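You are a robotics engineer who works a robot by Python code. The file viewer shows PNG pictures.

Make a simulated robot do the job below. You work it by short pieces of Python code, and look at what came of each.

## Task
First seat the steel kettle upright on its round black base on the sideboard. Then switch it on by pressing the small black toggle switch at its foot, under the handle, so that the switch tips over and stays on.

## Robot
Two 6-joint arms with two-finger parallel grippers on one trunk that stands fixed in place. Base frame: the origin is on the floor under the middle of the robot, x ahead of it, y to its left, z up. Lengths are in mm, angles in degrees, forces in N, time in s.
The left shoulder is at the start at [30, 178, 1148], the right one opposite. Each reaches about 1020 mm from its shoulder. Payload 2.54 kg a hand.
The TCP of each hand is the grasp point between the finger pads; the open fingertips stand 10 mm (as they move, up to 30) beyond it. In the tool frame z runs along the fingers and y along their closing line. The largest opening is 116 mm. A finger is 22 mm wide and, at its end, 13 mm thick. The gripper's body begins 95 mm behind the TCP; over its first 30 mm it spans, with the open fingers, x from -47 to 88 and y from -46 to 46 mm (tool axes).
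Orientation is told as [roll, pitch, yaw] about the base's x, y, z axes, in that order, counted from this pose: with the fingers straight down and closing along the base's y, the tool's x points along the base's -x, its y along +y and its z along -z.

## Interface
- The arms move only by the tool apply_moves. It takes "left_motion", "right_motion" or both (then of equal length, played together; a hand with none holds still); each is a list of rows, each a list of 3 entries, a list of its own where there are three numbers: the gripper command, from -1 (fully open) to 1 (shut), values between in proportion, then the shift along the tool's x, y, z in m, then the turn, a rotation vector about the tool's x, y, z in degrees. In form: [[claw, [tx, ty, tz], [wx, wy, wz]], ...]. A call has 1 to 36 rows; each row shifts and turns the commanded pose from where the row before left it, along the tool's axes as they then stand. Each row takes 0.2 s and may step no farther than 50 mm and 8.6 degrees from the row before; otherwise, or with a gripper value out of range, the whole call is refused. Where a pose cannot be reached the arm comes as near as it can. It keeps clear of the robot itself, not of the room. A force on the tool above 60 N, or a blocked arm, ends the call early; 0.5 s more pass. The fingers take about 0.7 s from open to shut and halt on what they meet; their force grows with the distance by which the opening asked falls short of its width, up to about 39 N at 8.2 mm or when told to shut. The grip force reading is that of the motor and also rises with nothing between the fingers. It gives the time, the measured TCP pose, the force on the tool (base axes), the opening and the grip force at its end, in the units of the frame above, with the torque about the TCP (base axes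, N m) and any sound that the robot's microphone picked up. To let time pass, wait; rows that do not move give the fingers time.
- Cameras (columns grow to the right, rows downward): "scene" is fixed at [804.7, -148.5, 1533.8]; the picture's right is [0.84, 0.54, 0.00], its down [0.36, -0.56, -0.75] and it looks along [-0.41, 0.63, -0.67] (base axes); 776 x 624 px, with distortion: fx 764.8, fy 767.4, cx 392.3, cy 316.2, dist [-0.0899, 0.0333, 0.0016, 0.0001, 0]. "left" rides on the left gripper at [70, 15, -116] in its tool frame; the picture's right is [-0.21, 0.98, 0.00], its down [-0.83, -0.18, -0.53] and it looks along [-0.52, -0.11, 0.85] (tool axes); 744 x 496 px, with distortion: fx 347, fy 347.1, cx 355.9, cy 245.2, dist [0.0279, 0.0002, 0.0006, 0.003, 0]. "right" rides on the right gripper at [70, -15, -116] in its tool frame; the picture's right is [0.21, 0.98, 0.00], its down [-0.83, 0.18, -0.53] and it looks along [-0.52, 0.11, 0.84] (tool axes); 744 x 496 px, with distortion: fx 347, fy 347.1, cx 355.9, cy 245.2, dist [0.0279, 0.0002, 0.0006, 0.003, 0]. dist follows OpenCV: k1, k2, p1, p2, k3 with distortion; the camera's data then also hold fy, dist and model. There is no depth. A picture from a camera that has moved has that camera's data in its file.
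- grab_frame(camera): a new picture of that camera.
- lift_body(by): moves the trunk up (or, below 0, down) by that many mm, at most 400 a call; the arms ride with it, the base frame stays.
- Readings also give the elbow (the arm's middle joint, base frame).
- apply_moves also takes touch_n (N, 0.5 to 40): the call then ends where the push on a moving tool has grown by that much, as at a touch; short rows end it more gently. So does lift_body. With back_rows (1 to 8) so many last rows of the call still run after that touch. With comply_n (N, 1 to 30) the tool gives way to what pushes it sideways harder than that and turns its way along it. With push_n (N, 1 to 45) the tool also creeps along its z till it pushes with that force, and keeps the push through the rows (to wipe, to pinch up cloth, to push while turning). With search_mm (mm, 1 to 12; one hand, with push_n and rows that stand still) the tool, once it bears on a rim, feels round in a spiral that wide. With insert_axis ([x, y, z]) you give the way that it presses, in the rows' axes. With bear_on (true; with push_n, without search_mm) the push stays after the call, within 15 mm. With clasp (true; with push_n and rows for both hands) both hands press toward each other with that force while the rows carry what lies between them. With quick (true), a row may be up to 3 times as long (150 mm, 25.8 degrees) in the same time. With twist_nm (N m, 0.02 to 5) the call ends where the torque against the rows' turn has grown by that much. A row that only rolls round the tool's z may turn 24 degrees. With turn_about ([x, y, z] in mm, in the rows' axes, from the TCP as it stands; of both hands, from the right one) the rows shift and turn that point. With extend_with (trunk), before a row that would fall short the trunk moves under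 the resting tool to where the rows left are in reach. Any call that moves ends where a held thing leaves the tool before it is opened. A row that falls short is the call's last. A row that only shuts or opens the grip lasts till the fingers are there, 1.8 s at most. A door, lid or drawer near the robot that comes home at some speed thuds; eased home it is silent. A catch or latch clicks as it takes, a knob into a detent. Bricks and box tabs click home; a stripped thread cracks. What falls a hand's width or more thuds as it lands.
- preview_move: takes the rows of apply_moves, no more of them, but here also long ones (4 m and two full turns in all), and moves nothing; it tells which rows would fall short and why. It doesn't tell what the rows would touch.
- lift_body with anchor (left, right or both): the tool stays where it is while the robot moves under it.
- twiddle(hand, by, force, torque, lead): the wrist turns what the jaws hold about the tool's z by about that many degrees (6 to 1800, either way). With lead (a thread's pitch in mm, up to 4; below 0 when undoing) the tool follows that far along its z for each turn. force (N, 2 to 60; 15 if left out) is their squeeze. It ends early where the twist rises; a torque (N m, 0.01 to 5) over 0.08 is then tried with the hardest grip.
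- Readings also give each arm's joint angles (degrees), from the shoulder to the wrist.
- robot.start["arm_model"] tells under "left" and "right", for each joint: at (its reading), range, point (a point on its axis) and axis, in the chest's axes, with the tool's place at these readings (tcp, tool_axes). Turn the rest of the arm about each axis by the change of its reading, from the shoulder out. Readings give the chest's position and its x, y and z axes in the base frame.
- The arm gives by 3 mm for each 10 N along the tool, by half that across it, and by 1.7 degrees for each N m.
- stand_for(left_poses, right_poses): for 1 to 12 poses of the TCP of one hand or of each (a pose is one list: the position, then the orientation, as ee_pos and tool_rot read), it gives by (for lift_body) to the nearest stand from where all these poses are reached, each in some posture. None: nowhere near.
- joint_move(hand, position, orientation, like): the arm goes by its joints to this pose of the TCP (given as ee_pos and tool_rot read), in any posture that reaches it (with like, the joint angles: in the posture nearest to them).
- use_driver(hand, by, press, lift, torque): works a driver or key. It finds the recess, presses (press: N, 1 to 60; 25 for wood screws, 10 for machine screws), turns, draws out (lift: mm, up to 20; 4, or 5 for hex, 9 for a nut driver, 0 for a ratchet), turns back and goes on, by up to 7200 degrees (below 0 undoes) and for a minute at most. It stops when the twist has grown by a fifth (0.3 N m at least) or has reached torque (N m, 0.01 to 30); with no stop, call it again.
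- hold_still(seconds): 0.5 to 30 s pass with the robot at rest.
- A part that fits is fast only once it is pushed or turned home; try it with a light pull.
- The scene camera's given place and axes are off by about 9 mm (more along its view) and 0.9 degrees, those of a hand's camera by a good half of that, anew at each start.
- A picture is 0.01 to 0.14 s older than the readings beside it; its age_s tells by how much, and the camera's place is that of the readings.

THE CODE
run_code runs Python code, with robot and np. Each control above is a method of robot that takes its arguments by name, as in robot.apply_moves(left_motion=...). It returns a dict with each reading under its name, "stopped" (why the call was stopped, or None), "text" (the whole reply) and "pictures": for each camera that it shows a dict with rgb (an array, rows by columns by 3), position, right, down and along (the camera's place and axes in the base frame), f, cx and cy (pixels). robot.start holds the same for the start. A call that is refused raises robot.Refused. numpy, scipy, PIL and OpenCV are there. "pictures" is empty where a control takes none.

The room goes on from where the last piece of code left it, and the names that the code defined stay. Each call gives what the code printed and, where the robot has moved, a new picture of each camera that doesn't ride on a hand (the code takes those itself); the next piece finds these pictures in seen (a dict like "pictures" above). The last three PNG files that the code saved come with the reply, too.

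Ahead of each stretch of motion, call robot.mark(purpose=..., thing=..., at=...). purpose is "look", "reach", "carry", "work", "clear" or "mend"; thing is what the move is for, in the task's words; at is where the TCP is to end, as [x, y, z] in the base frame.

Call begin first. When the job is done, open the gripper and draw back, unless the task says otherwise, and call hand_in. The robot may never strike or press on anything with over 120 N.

Request:
begin()

```text
The code runs in /workdir/runs/start0.
t: 0.0
left_ee_pos: [382.9, 485.5, 1150.4]
left_tool_rot: [0.0, 0.0, 0.0]
left_wrist_force: [0.7, 0.0, -0.1]
left_moment: [0.02, 0.01, 0.03]
left_gripper_width: 115.9
left_grasp_force: 0.1
left_joint angles: [41.0, 8.6, 0.0, 107.8, -0.1, 89.8, -41.0]
left_elbow: [68.7, 209.5, 1496.8]
right_ee_pos: [478.4, 78.2, 1176.2]
right_tool_rot: [-0.1, 0.1, 0.0]
right_wrist_force: [-0.2, -0.4, -0.3]
right_moment: [-0.02, -0.03, -0.06]
right_gripper_width: 115.9
right_grasp_force: 0.0
right_joint angles: [-29.8, 15.2, 0.0, 101.6, 0.0, 89.9, 29.8]
right_elbow: [108.1, -127.6, 1491.6]
trunk travel left (down, up): [-195.0, 345.0]
chest position: [3.3, 2.3, 1146.2]
chest axes: [[1.0, -0.0002, -0.0022], [0.0002, 1.0, -0.0014], [0.0022, 0.0014, 1.0]]
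at 0 s; pictures: scene
```

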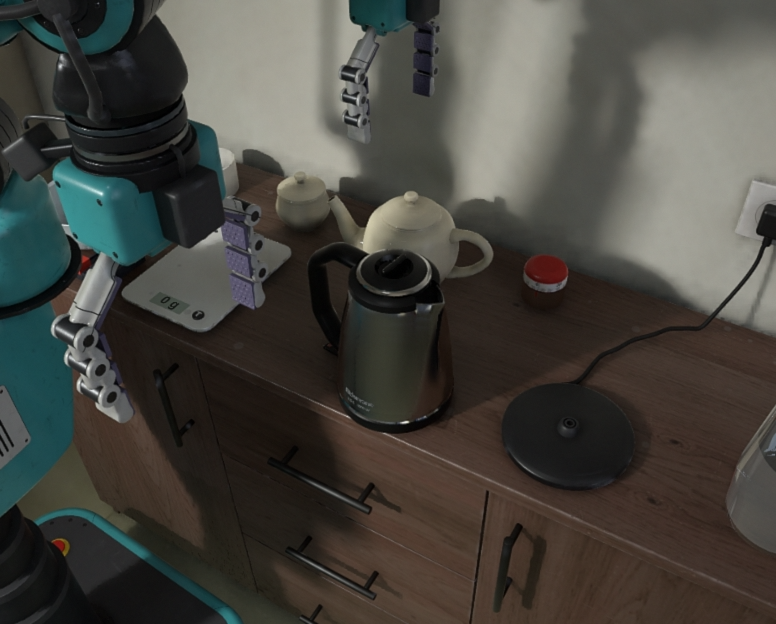

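```python
from PIL import Image
import cv2
print(robot.start.keys())
print(robot.start['arm_model'])
P={}
for c in ['scene','left','right']:
    r=robot.grab_frame(camera=c)
    p=r['pictures'][c]; P[c]=p
    print(c,{k:v for k,v in p.items() if k!='rgb'})
    Image.fromarray(p['rgb']).resize((p['rgb'].shape[1]*2,p['rgb'].shape[0]*2),Image.LANCZOS).save(c+'0.png')
```

```text
dict_keys(['stopped', 'text', 't', 'left_ee_pos', 'left_tool_rot', 'left_wrist_force', 'left_moment', 'left_gripper_width', 'left_grasp_force', 'left_joint angles', 'left_elbow', 'right_ee_pos', 'right_tool_rot', 'right_wrist_force', 'right_moment', 'right_gripper_width', 'right_grasp_force', 'right_joint angles', 'right_elbow', 'trunk travel left (down, up)', 'chest position', 'chest axes', 'pictures', 'arm_model'])
{'left': {'at': [41.0, 8.56, 0.0, 107.82, -0.07, 89.84, -40.96], 'range': [[-129.0, 129.0], [-52.0, 84.0], [0.0, 0.0], [28.0, 167.0], [-164.0, 164.0], [-115.0, 115.0], [-172.0, 172.0]], 'point': [[27.8, 176.7, -162.1], [27.5, 176.5, 1.6], [39.1, 186.7, 106.6], [66.4, 210.5, 351.4], [301.1, 414.6, 252.3], [376.6, 480.2, 252.6], [376.8, 480.4, 187.6]], 'axis': [[-0.0022, -0.0014, 1.0], [0.0, 0.0, 0.0], [0.0, 0.0, 0.0], [0.0, 0.0, 0.0], [-0.7547, -0.6561, -0.0026], [-0.6561, 0.7547, 0.0008], [-0.0036, -0.0042, 1.0]], 'slides': [False, False, False, False, False, False, False], 'tcp': [377.5, 481.2, 7.6], 'tool_axes': [[-1.0, -0.0008, -0.0036], [-0.0008, 1.0, 0.0042], [0.0036, 0.0042, -1.0]]}, 'right': {'at': [-29.84, 15.21, 0.0, 101.61, -0.02, 89.92, 29.85], 'range': [[-129.0, 129.0], [-52.0, 84.0], [0.0, 0.0], [28.0, 167.0], [-164.0, 164.0], [-115.0, 115.0], [-172.0, 172.0]], 'point': [[27.8, -179.5, -162.6], [27.5, -179.8, 1.1], [51.4, -166.1, 103.6], [107.2, -134.1, 342.6], [384.7, 25.1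, 277.7], [471.4, 74.8, 278.0], [471.6, 75.0, 213.0]], 'axis': [[0.0022, 0.0014, -1.0], [0.0, 0.0, 0.0], [0.0, 0.0, 0.0], [0.0, 0.0, 0.0], [0.8674, 0.4976, 0.0026], [-0.4976, 0.8674, -0.0002], [0.0035, 0.0018, -1.0]], 'slides': [False, False, False, False, False, False, False], 'tcp': [472.3, 75.3, 33.0], 'tool_axes': [[-1.0, 0.0002, -0.0035], [0.0002, 1.0, 0.0018], [0.0035, 0.0018, -1.0]]}}
scene {'position': array([ 804.7, -148.5, 1533.8]), 'right': array([0.8399, 0.5427, 0.    ]), 'down': array([ 0.3612, -0.559 , -0.7464]), 'along': array([-0.405 ,  0.6269, -0.6655]), 'f': 764.8, 'cx': 392.3, 'cy': 316.2, 'fy': 767.4, 'dist': array([-0.0899,  0.0333,  0.0016,  0.0001,  0.    ]), 'model': 'radial', 'age_s': 0.027}
left {'position': array([ 311.9,  500.3, 1265.9]), 'right': array([2.137e-01, 9.769e-01, 7.000e-04]), 'down': array([ 0.8262, -0.1812,  0.5334]), 'along': array([ 0.5212, -0.1135, -0.8458]), 'f': 347.0, 'cx': 355.9, 'cy': 245.2, 'fy': 347.1, 'dist': array([0.0279, 0.0002, 0.0006, 0.003 , 0.    ]), 'model': 'radial', 'age_s': 0.031}
right {'position': array([ 407.8,   63.6, 1292.6]), 'right': array([-0.2152,  0.9766, -0.0013]), 'down': array([0.8255, 0.1826, 0.5341]), 'along': array([ 0.5217,  0.1138, -0.8454]), 'f': 347.0, 'cx': 355.9, 'cy': 245.2, 'fy': 347.1, 'dist': array([0.0279, 0.0002, 0.0006, 0.003 , 0.    ]), 'model': 'radial', 'age_s': 0.022}
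at 0 s; pictures: scene0.png, left0.png, right0.png
```

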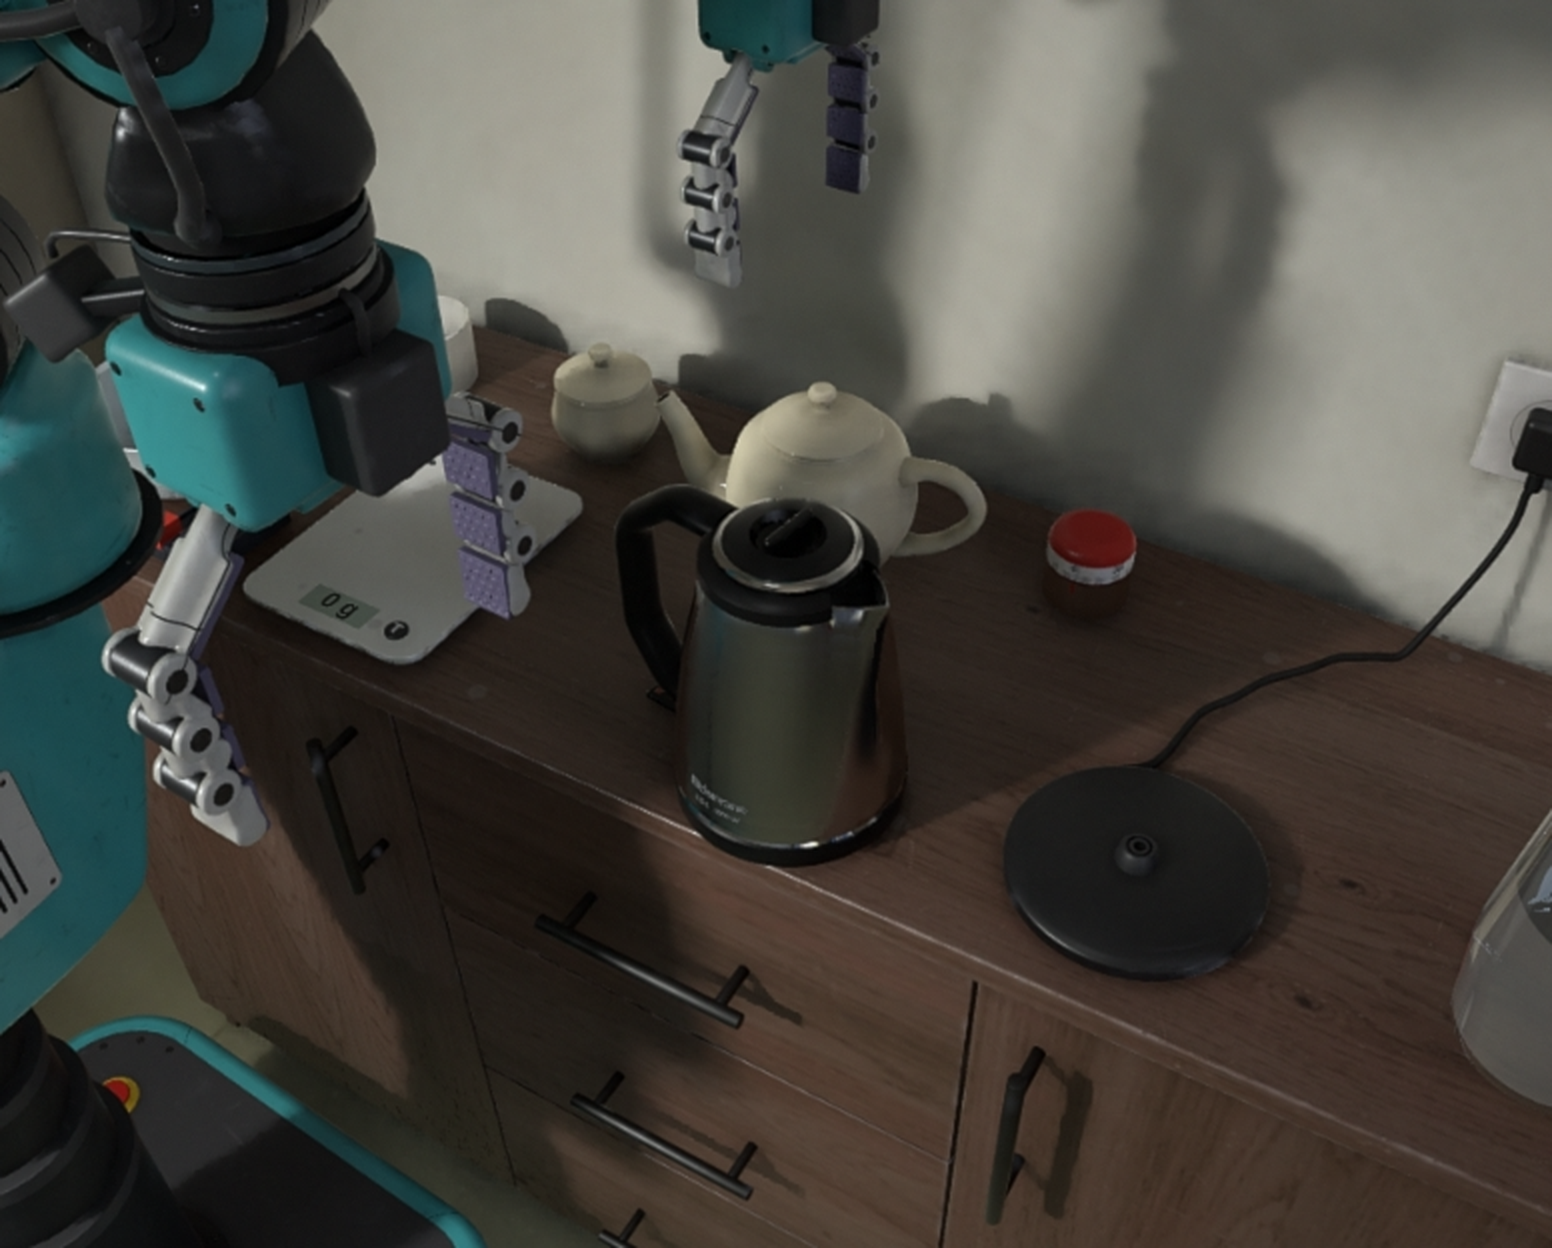

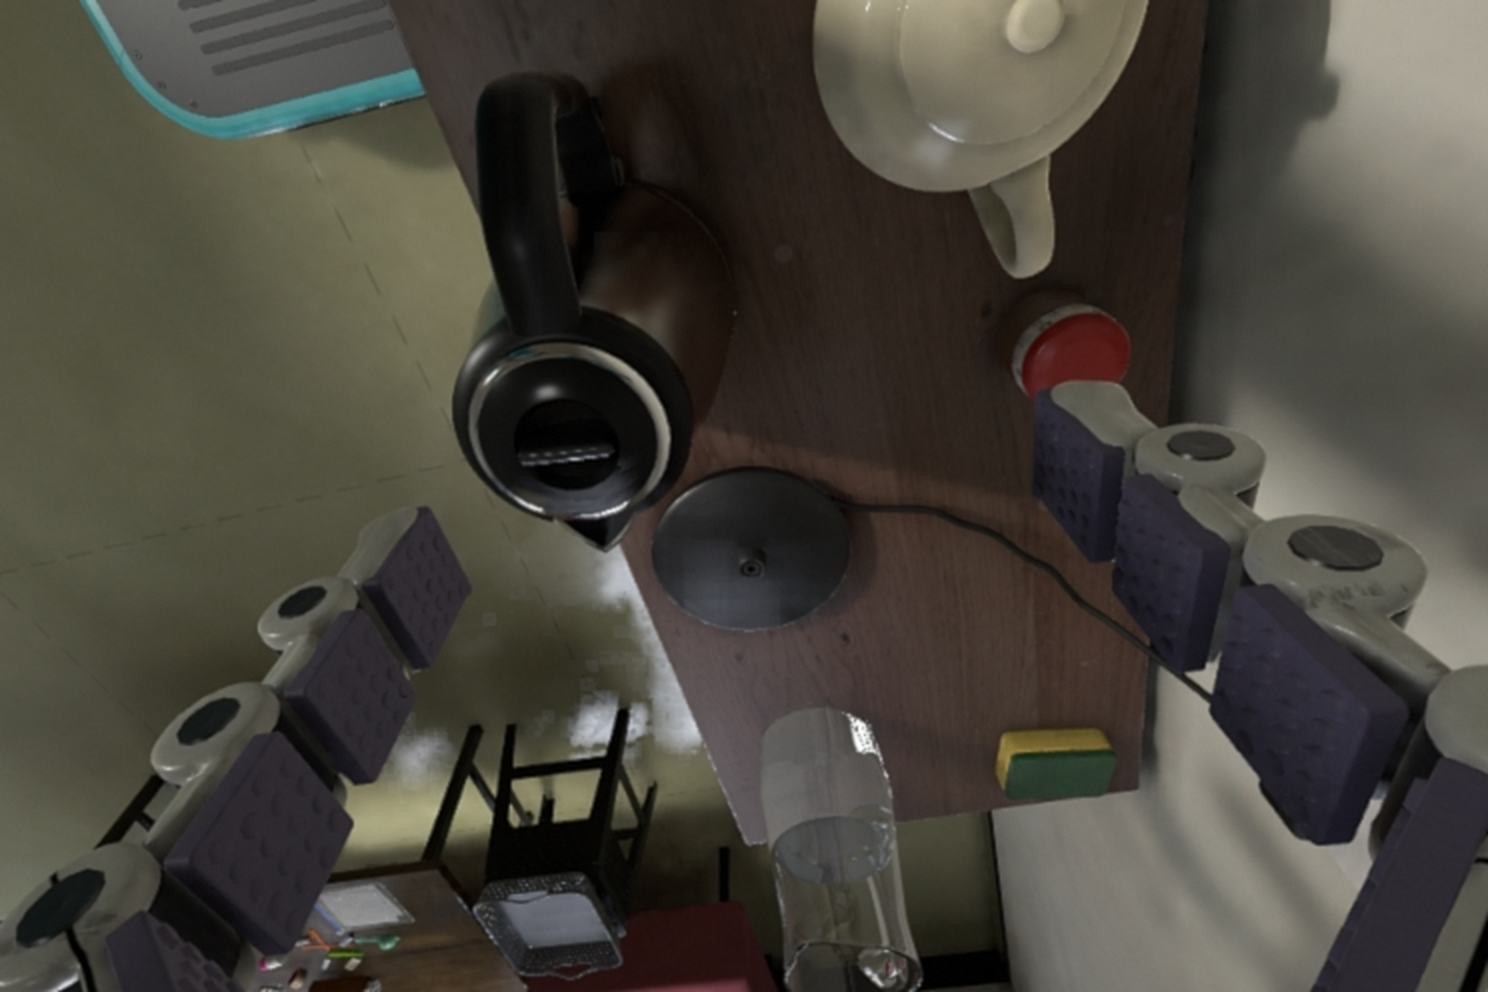

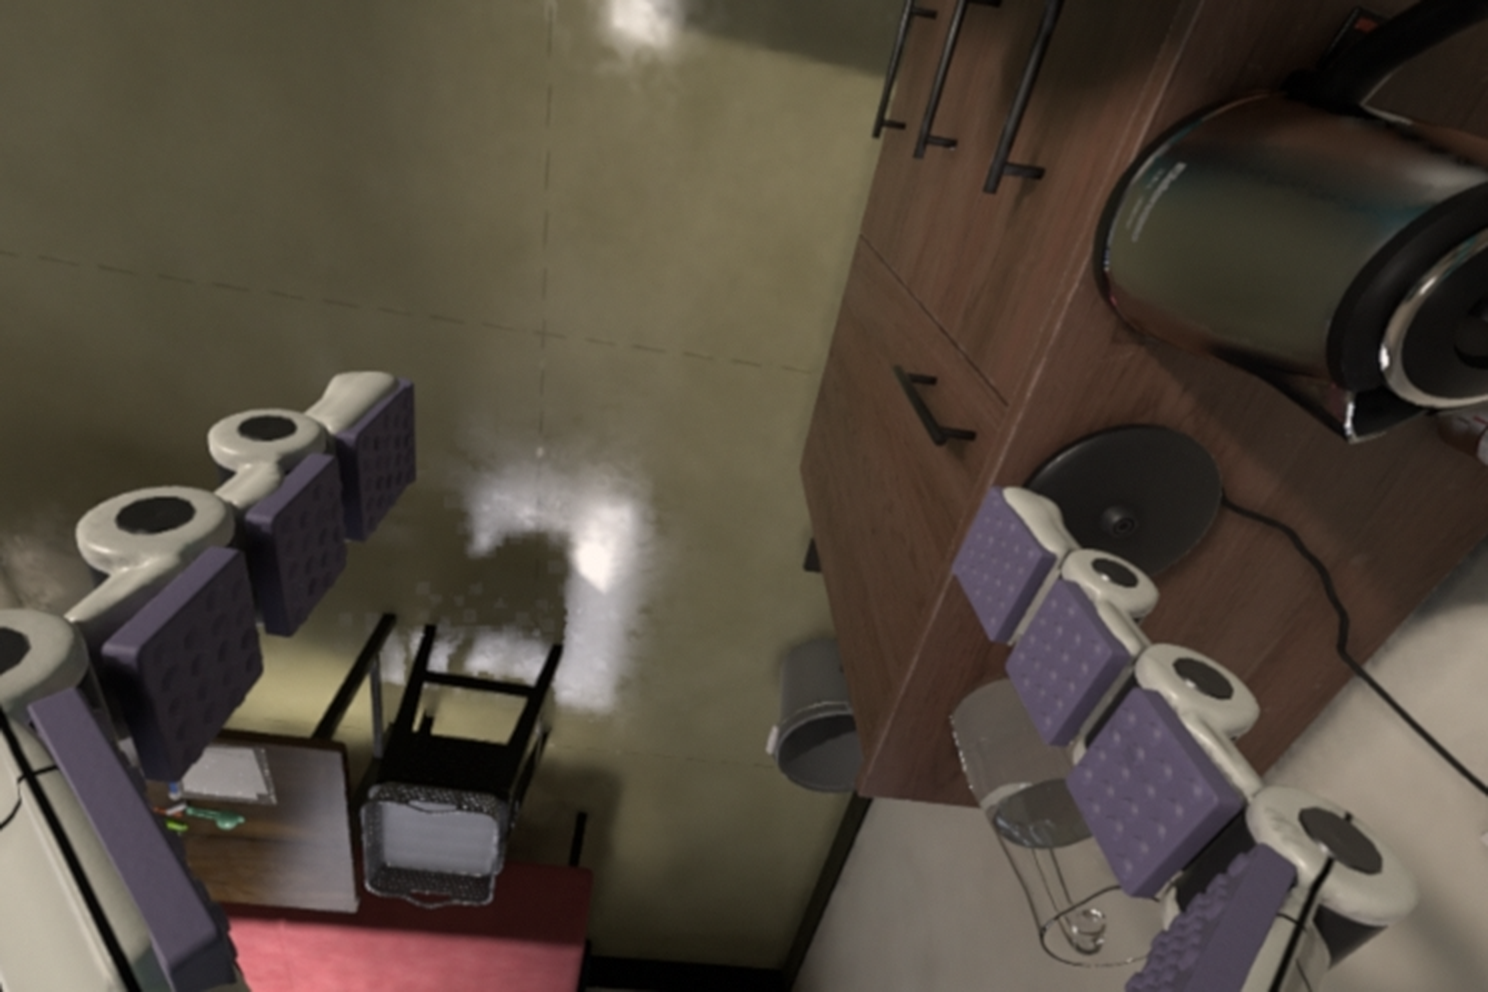

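```python
from scipy.spatial.transform import Rotation as Rot
from scipy.optimize import least_squares
np.set_printoptions(precision=2,suppress=True)
def K(p): return np.array([[p['f'],0,p['cx']],[0,p['fy'],p['cy']],[0,0,1.]])
def RC(p): return np.stack([p['right'],p['down'],p['along']],1)
def ray(p,u,v):
    n=cv2.undistortPoints(np.array([[[u,v]]],float),K(p),np.array(p['dist']))[0,0]
    d=RC(p)@np.array([n[0],n[1],1]); return np.array(p['position'],float),d/np.linalg.norm(d)
def proj(p,X):
    X=np.atleast_2d(X).astype(float)
    Xc=(X-p['position'])@RC(p)
    return cv2.projectPoints(Xc,np.zeros(3),np.zeros(3),K(p),np.array(p['dist']))[0][:,0]
def tri(obs):
    A=np.zeros((3,3));b=np.zeros(3);rs=[]
    for p,u,v in obs:
        o,d=ray(p,u,v);M=np.eye(3)-np.outer(d,d);A+=M;b+=M@o;rs.append((o,M))
    X=np.linalg.solve(A,b)
    return X,[round(float(np.linalg.norm(M@(X-o))),1) for o,M in rs]
def onz(p,u,v,z):
    o,d=ray(p,u,v);return o+d*(z-o[2])/d[2]
def crop(p,box,name,s=6,gamma=1.0,grid=10,pts=None):
    x0,y0,x1,y1=box
    im=p['rgb'][y0:y1,x0:x1].astype(float)/255
    im=(np.clip(im,0,1)**gamma*255).astype(np.uint8)
    im=cv2.resize(im,None,fx=s,fy=s,interpolation=cv2.INTER_CUBIC).copy()
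    if grid:
        for x in range((x0//grid+1)*grid,x1,grid):
            X=int((x-x0+.5)*s);cv2.line(im,(X,0),(X,8),(255,255,0),1);cv2.putText(im,str(x),(X-12,20),0,0.35,(255,255,0),1)
        for y in range((y0//grid+1)*grid,y1,grid):
            Y=int((y-y0+.5)*s);cv2.line(im,(0,Y),(8,Y),(255,255,0),1);cv2.putText(im,str(y),(10,Y+4),0,0.35,(255,255,0),1)
    if pts is not None:
        for u,v in pts:
            cv2.circle(im,(int(round((u-x0+.5)*s)),int(round((v-y0+.5)*s))),1,(0,255,0),-1)
    Image.fromarray(im).save(name)
S,L,R=P['scene'],P['left'],P['right']
h=lambda a:(a-0.5)/2
print('pin',tri([(S,h(1138),h(846)),(L,h(751),h(568)),(R,h(1124),h(524))]))
print('spout',tri([(S,h(886),h(607)),(L,h(606),h(550)),(R,h(1352),h(440))]))
print('teapot knob',tri([(S,h(822),h(391)),(L,h(1035),h(22))]))
print('jar',tri([(S,h(1092),h(535)),(L,h(1077),h(355))]))
crop(S,(290,220,470,445),'a.png',5,0.55)
crop(L,(210,20,390,290),'b.png',5,0.5)
crop(R,(540,0,744,230),'c.png',5,0.5)
```

```text
pin (array([656.78, 458.81, 831.67]), [7.0, 2.2, 5.6])
spout (array([505.44, 405.95, 987.7 ]), [6.5, 2.3, 5.7])
teapot knob (array([333.4 , 621.14, 952.16]), [4.1, 4.1])
jar (array([519.5 , 689.4 , 857.68]), [5.5, 5.5])
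at 0 s; pictures: a.png, b.png, c.png
```

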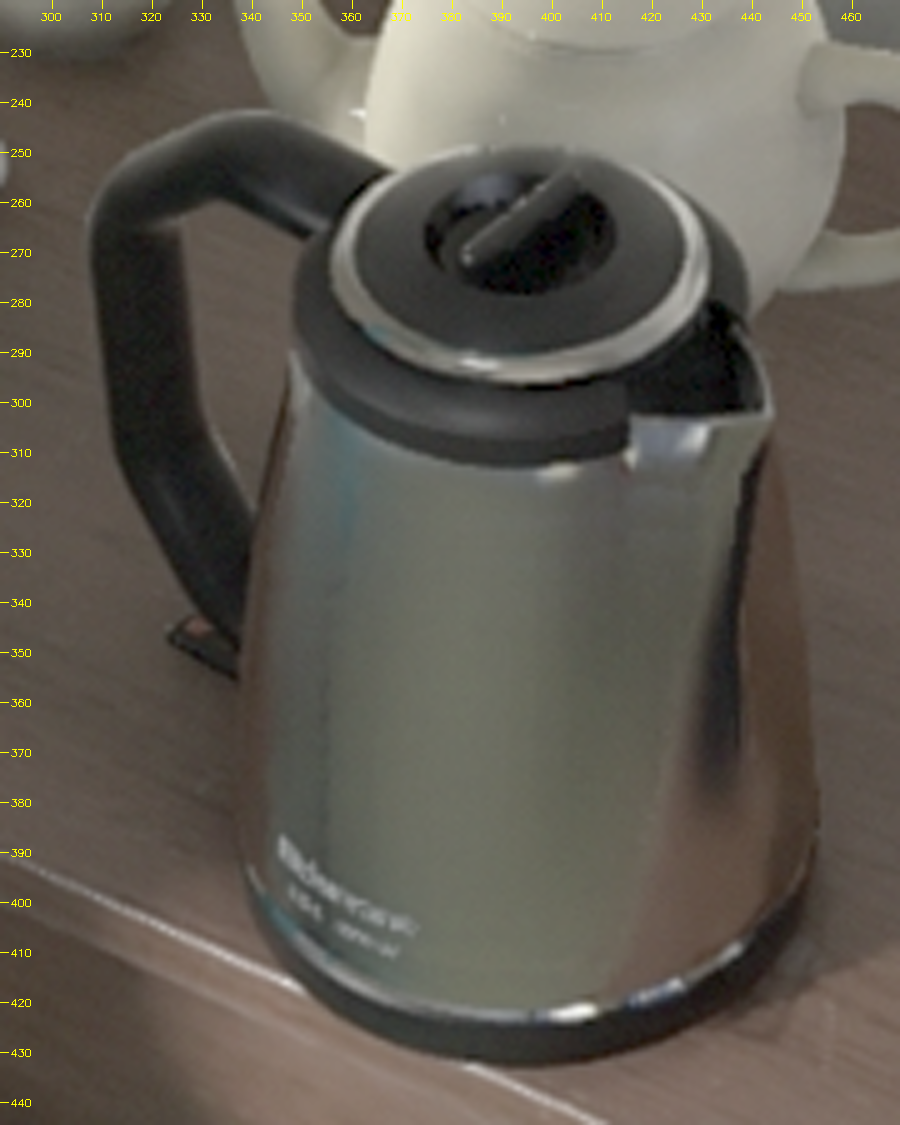

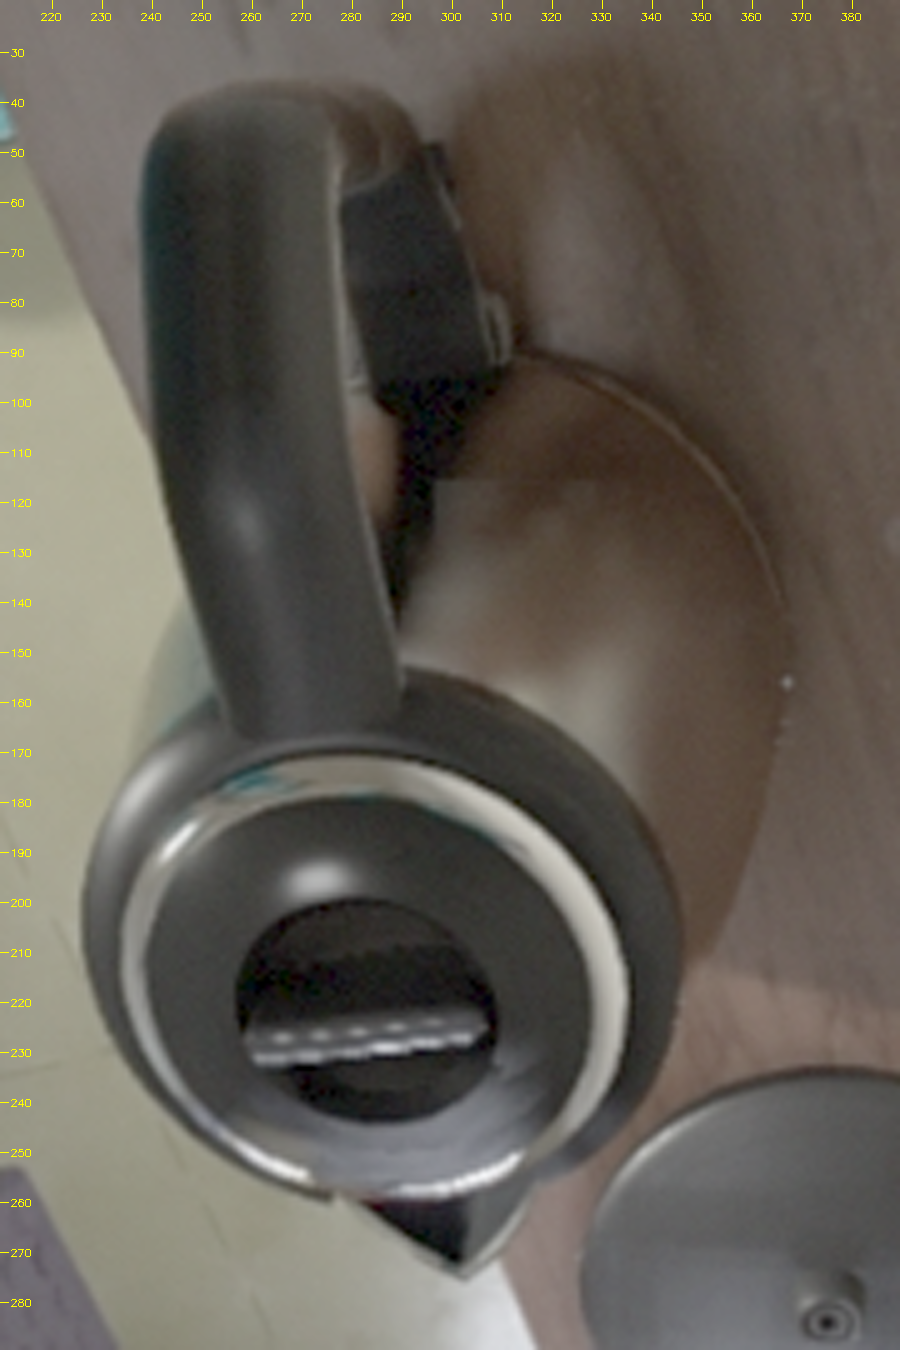

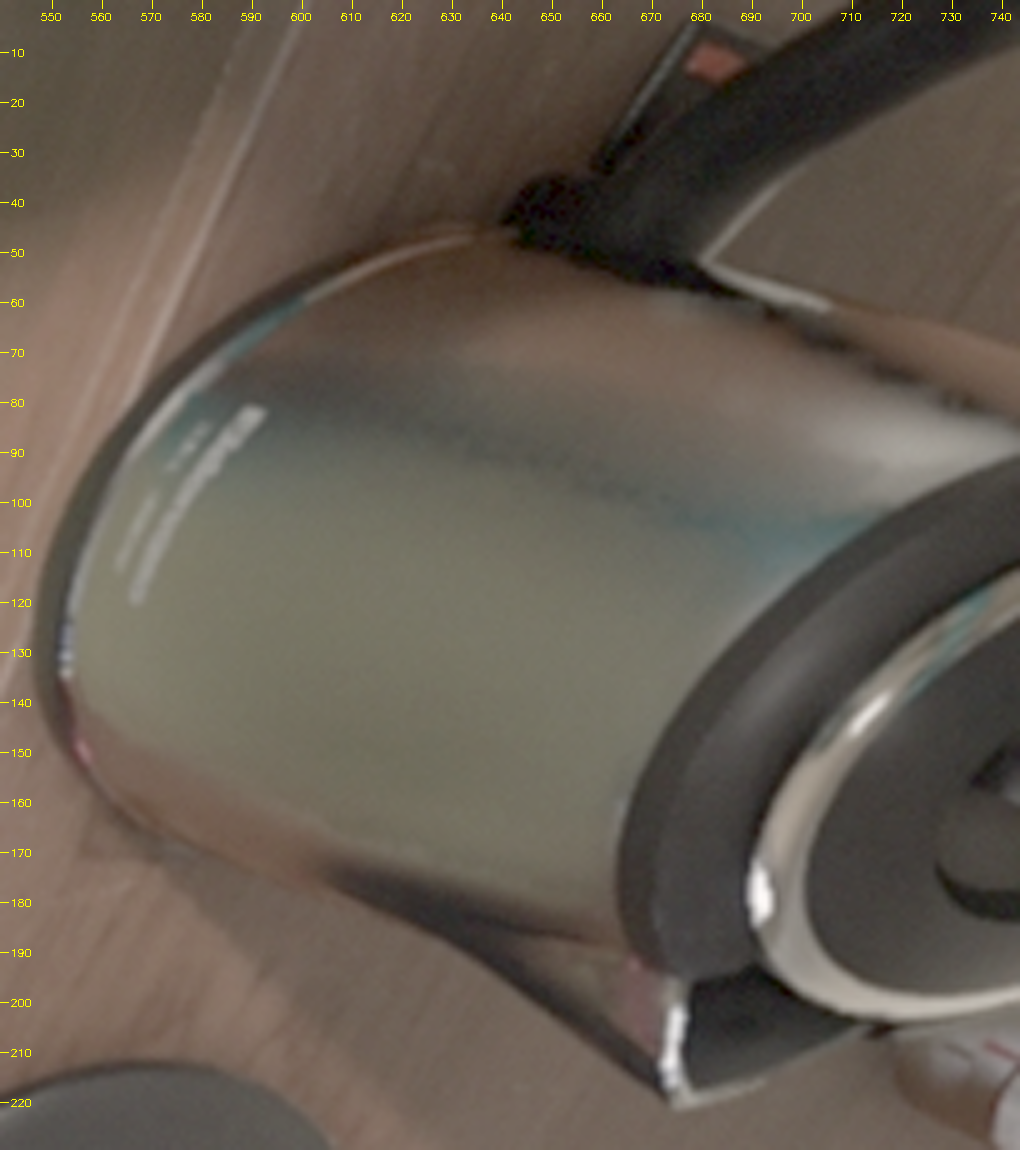

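```python
crop(S,(480,240,776,530),'a.png',4,0.6,20)
crop(L,(300,110,600,430),'b.png',4,0.55,20)
crop(R,(470,170,744,420),'c.png',4,0.6,20)
```

```text
at 0 s; pictures: a.png, b.png, c.png
```

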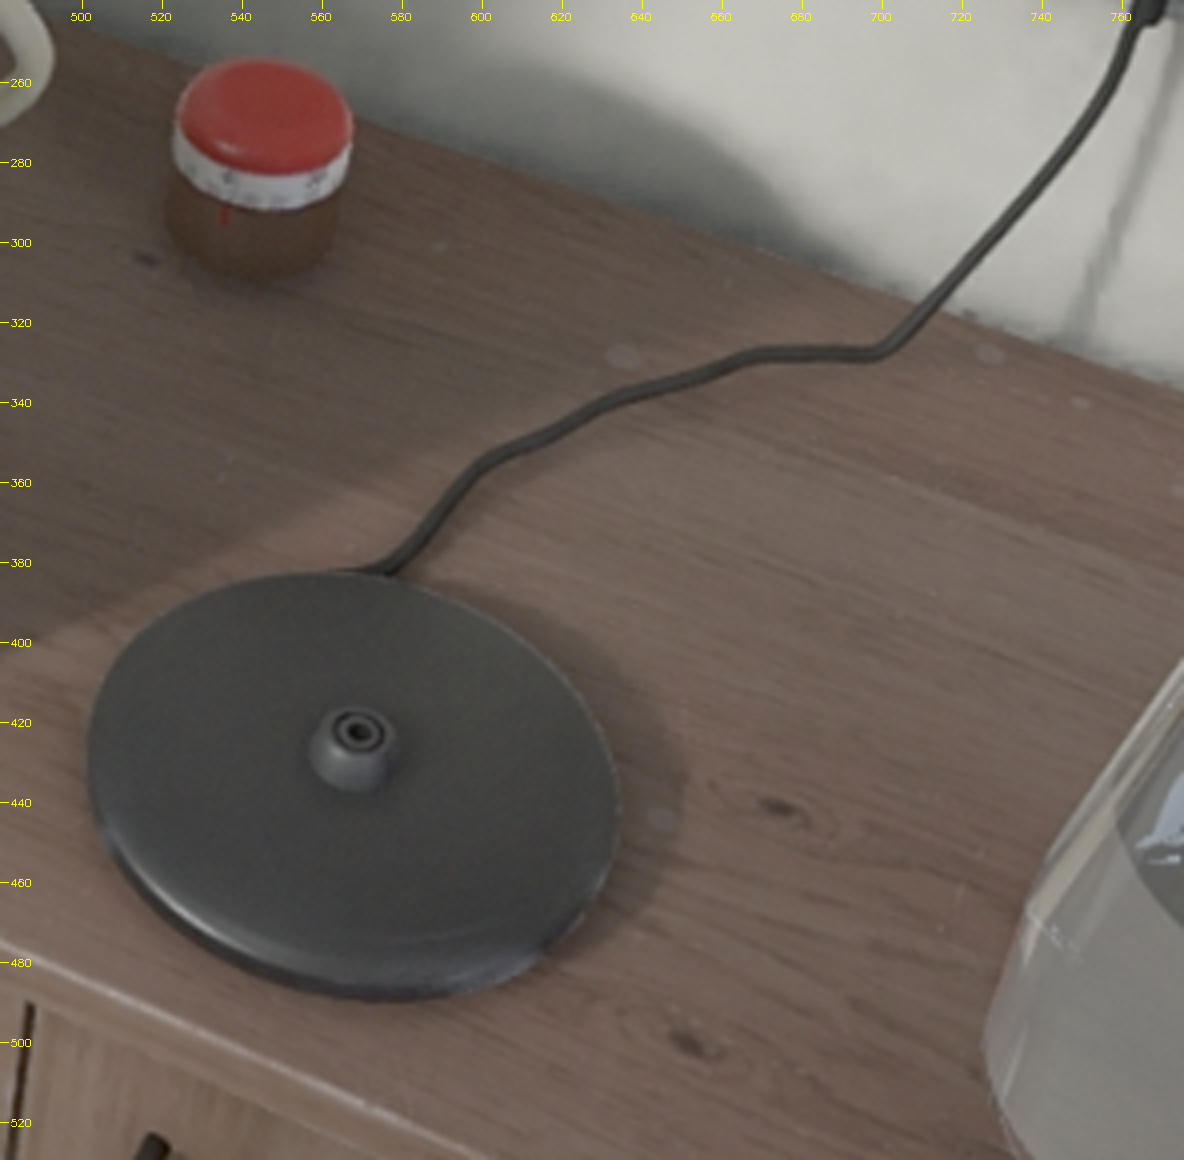

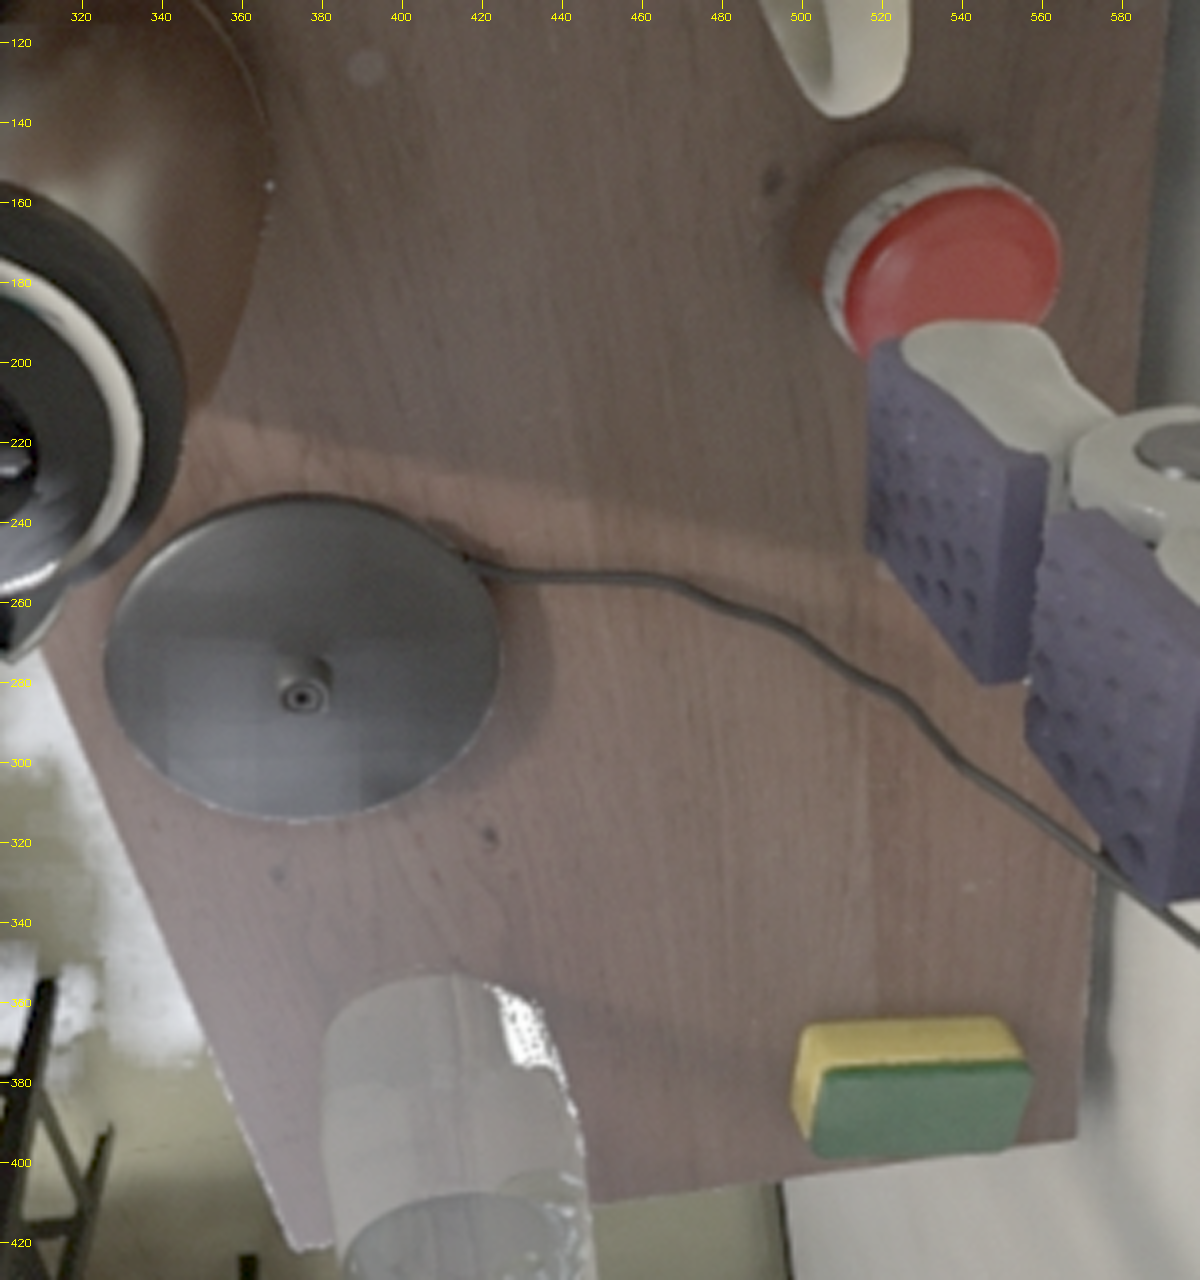

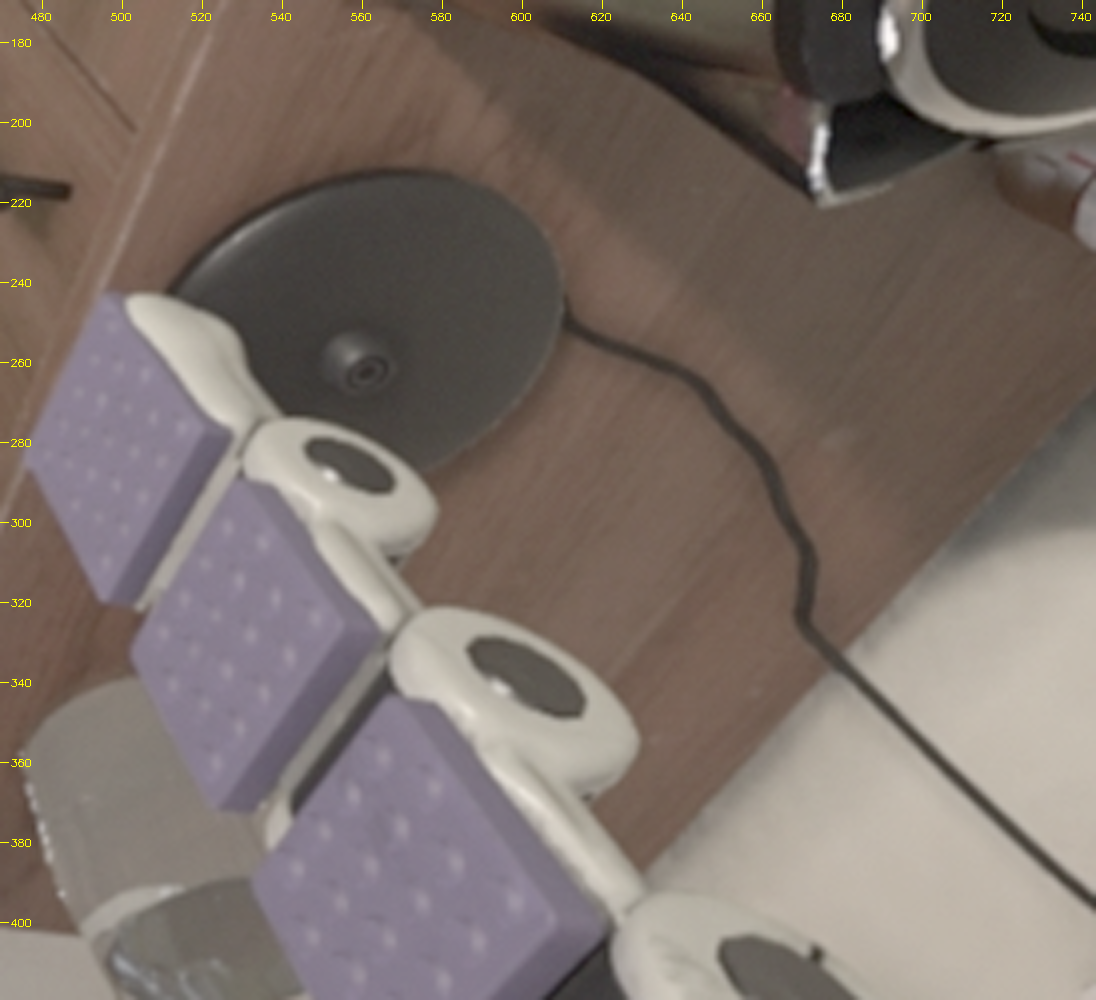

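```python
R0=np.diag([-1.,1,-1])
def toolR(rpy): return Rot.from_euler('xyz',rpy,degrees=True).as_matrix()@R0
def rpyof(Rm): return Rot.from_matrix(Rm@R0.T).as_euler('xyz',degrees=True)
st=robot.start
def pose(r,hd): return np.array(r[hd+'_ee_pos'],float),toolR(r[hd+'_tool_rot'])
tips=np.array([[x,y,10] for y in(-58,58) for x in(-11,11)])
pl,Rl=pose(st,'left');pr,Rr=pose(st,'right')
TL=pl+tips@Rl.T;TR=pr+tips@Rr.T
print(proj(L,TL),proj(R,TR),proj(S,TL),proj(S,TR),sep='\n')
def multi(items,name,s=8,half=30,gamma=0.7):
    ims=[]
    for p,pts in items:
        c=np.mean(pts,0).astype(int)
        crop(p,(c[0]-half,c[1]-half,c[0]+half,c[1]+half),'t.jpg',s,gamma,10,pts)
        ims.append(np.array(Image.open('t.jpg')))
    n=len(ims)//2
    Image.fromarray(np.vstack([np.hstack(ims[:n]),np.hstack(ims[n:])])).save(name)
multi([(L,proj(L,TL[:2])),(L,proj(L,TL[2:])),(R,proj(R,TR[:2])),(R,proj(R,TR[2:]))],'a.png',6,45)
multi([(S,proj(S,TL[:2])),(S,proj(S,TL[2:])),(S,proj(S,TR[:2])),(S,proj(S,TR[2:]))],'b.png',8,35)
```

```text
[[237.31 276.19]
 [216.72 235.26]
 [500.86 228.19]
 [501.13 178.71]]
[[212.07 225.85]
 [211.91 176.63]
 [474.32 274.04]
 [495.14 233.01]]
[[361.04 145.34]
 [343.8  139.75]
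 [419.17 102.92]
 [402.79  98.21]]
[[118.51 421.23]
 [ 95.31 406.78]
 [239.67 318.24]
 [217.15 307.34]]
at 0 s; pictures: a.png, b.png
```

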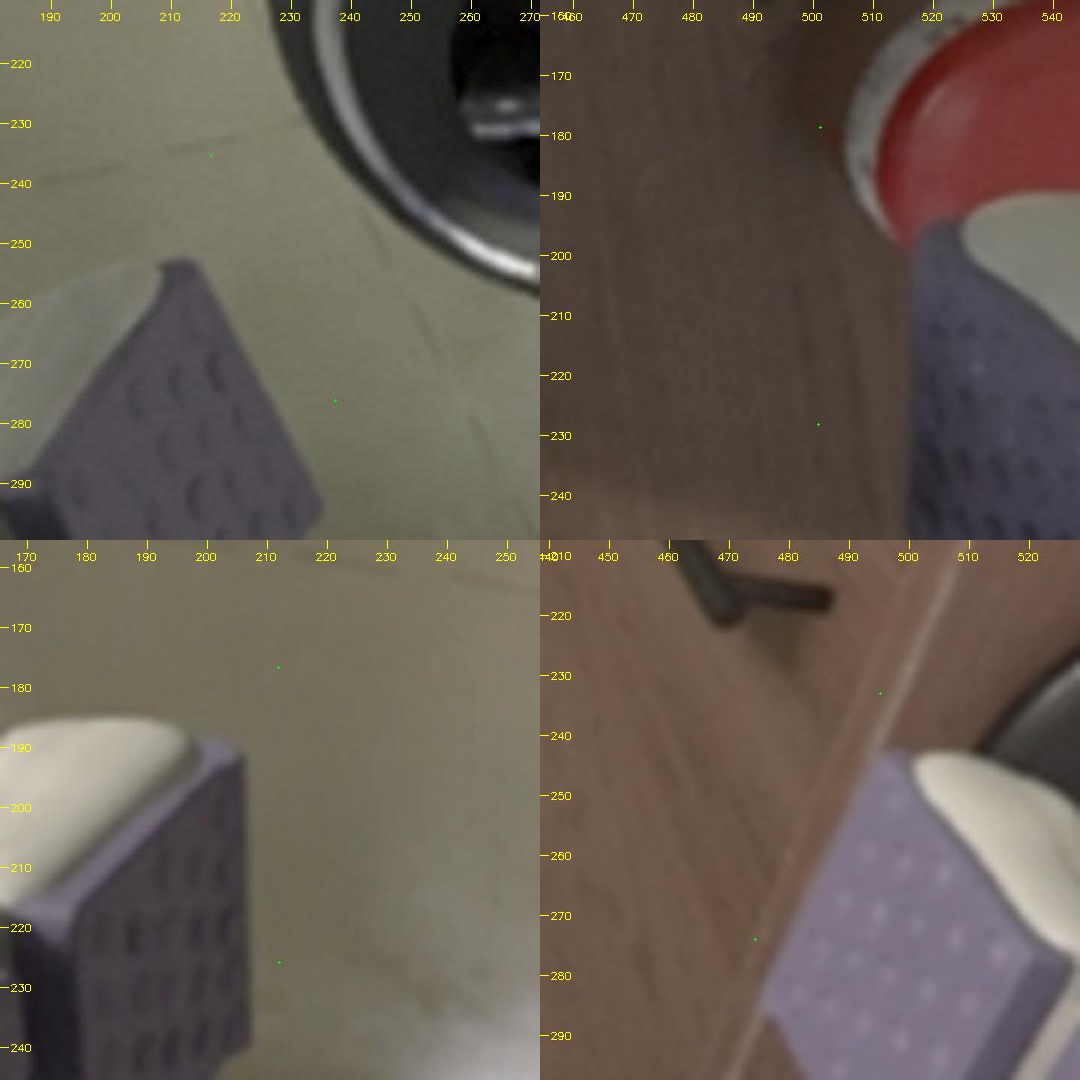

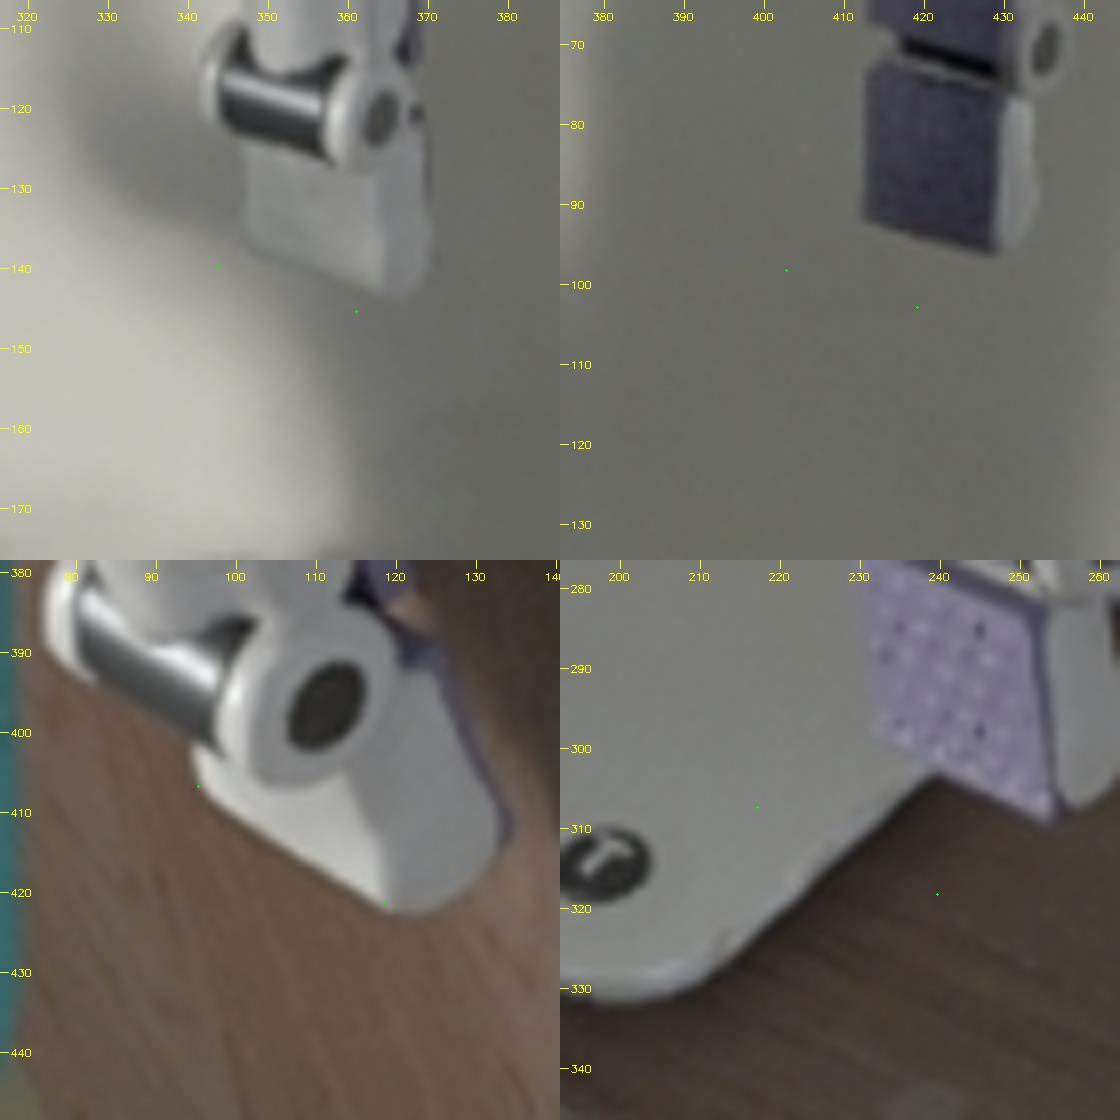

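```python
def corr(p,c):
    q=dict(p);Rm=RC(p);u,_,vt=np.linalg.svd(Rm);Rm=u@vt
    q['position']=np.array(p['position'])+Rm@c[:3]
    Rn=Rm@Rot.from_rotvec(np.radians(c[3:])).as_matrix()
    q['right'],q['down'],q['along']=Rn.T
    return q
views={'S':('scene',S),'L':('left',L),'R':('right',R)}
feats={
'pin':{'S':(569.3,422.3),'L':(375,283.7),'R':(561,261.8)},
'tA':{'S':(516,304),'L':(492.7,154.3)},
'tB':{'S':(674.5,441),'L':(422,318)},
'tC':{'S':(651.8,500),'L':(369.2,327.8)},
'tD':{'S':(635.5,328.3),'R':(680,279)},
'tE':{'S':(749.5,340),'R':(657,342)},
'kink':{'S':(699.5,327.3),'L':(541,301.5),'R':(670.5,325.5)},
'spout':{'S':(443.5,302),'L':(302.7,274.5),'R':(675.5,220)},
'swc':{'S':(323,346.5),'R':(679,3)},
'tcorner':{'L':(372,422),'R':(430,397)},
'h1':{'S':(370,510),'R':(495,95)},
'h2':{'S':(374.5,597),'R':(459,78)},
'gap':{'S':(487.3,490.5),'R':(503,202)},
'knob':{'S':(410.7,195),'L':(517.3,11)},
}
tipobs=[('L',pl,Rl,-1,-1,235.5,294),('L',pl,Rl,1,-1,214,253),('L',pl,Rl,-1,1,516.3,247),('L',pl,Rl,1,1,517,196),
('R',pr,Rr,-1,-1,207.3,241),('R',pr,Rr,1,-1,206.3,191.5),('R',pr,Rr,-1,1,475,285),('R',pr,Rr,1,1,495,243.5),
('S',pl,Rl,-1,1,429.3,96.3),('S',pl,Rl,1,1,412.5,91.5),('S',pl,Rl,-1,-1,370.3,137.5),
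('S',pr,Rr,-1,1,254.3,309.5),('S',pr,Rr,1,1,231.5,298.5),('S',pr,Rr,-1,-1,134.5,412)]
def BA(verbose=True):
    names=list(feats)
    X0=[tri([(views[v][1],*uv) for v,uv in feats[n].items()])[0] for n in names]
    x0=np.r_[np.zeros(18),11,58,8,800,np.ravel(X0)]
    def un(x):
        C={'scene':x[:6],'left':x[6:12],'right':x[12:18]}
        return C,{v:corr(p,C[c]) for v,(c,p) in views.items()},x[18:21],x[21],x[22:].reshape(-1,3)
    def f(x):
        C,V,g,zt,X=un(x);r=[]
        r+=list(C['scene']/[5,5,8,.6,.6,.6])+list(C['left']/[3,3,4,.35,.35,.35])+list(C['right']/[3,3,4,.35,.35,.35])
        r+=list((g-[11,58,9])/[.5,.5,3])
        for n,Xi in zip(names,X):
            for v,uv in feats[n].items(): r+=list((proj(V[v],Xi)[0]-uv)/0.7)
            if n[0]=='t': r.append((Xi[2]-zt)/.5)
        for v,p,Rm,sx,sy,u,w in tipobs:
            r+=list((proj(V[v],p+Rm@(g*[sx,sy,1]))[0]-[u,w])/1.0)
        return np.array(r)
    s=least_squares(f,x0,loss='soft_l1')
    C,V,g,zt,X=un(s.x)
    if verbose:
        print(C,g,zt,s.cost)
        for n,Xi in zip(names,X): print(n,Xi,[ (proj(V[v],Xi)[0]-uv).round(1) for v,uv in feats[n].items()])
        print([(proj(V[v],p+Rm@(g*[sx,sy,1]))[0]-[u,w]).round(1) for v,p,Rm,sx,sy,u,w in tipobs])
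    return C,V,zt,dict(zip(names,X))
C,V,zt,FX=BA()
```

```text
{'scene': array([-6.04,  1.3 , -4.29, -0.19, -0.42,  0.28]), 'left': array([-2.13, -4.86,  3.7 , -0.06, -0.03, -0.32]), 'right': array([ 0.65, -1.34, -2.18,  0.52,  0.1 ,  0.84])} [10.98 58.16  5.03] 803.3036954149383 14.050056456963985
pin [651.28 455.16 830.08] [array([-0.2,  0.2]), array([ 0.1, -0. ]), array([0.1, 0.3])]
tA [490.04 644.28 803.31] [array([-0.3,  0.2]), array([0.3, 0.2])]
tB [767.25 520.23 803.25] [array([-0.1, -0. ]), array([0.1, 0.3])]
tC [772.12 422.81 803.19] [array([-0. , -0.2]), array([-0.1,  0.4])]
tD [656.58 690.44 803.33] [array([ 0.2, -0.5]), array([-0.4, -0.5])]
tE [802.39 752.75 803.35] [array([0.1, 0.3]), array([ 0.3, -0.1])]
kink [736.84 706.62 833.14] [array([ 0.5, -0.9]), array([-0.6, -0.6]), array([-0.1,  0. ])]
spout [500.19 403.59 987.53] [array([-0.1,  0.2]), array([0., 0.]), array([0.1, 0.1])]
swc [314.52 412.18 816.28] [array([ 0., -0.]), array([-0., -0.])]
tcorner [1062.6   373.91  803.38] [array([ 0.5, -0.1]), array([-0.5, -0.2])]
h1 [450.69 316.9  660.44] [array([-0.,  0.]), array([0.1, 0. ])]
h2 [450.25 317.97 420.38] [array([ 0.1, -0. ]), array([-0.1, -0.1])]
gap [595.67 360.86 761.56] [array([-0.4,  0.6]), array([1.5, 0.6])]
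knob [327.35 613.65 950.89] [array([ 0., -0.]), array([-0., -0.])]
[array([0. , 0.3]), array([-0.1, -0.4]), array([-0.7, -0.1]), array([ 0.5, -0. ]), array([-0. , -0.4]), array([-0.1,  0.1]), array([-0.2, -0.1]), array([0.1, 0.3]), array([-0.3, -0.5]), array([ 0.1, -0.2]), array([1.2, 0.8]), array([-0.2, -0.2]), array([-0. ,  0.2]), array([ 0.3, -0.2])]
at 0 s; pictures: none, as the robot has not moved
```

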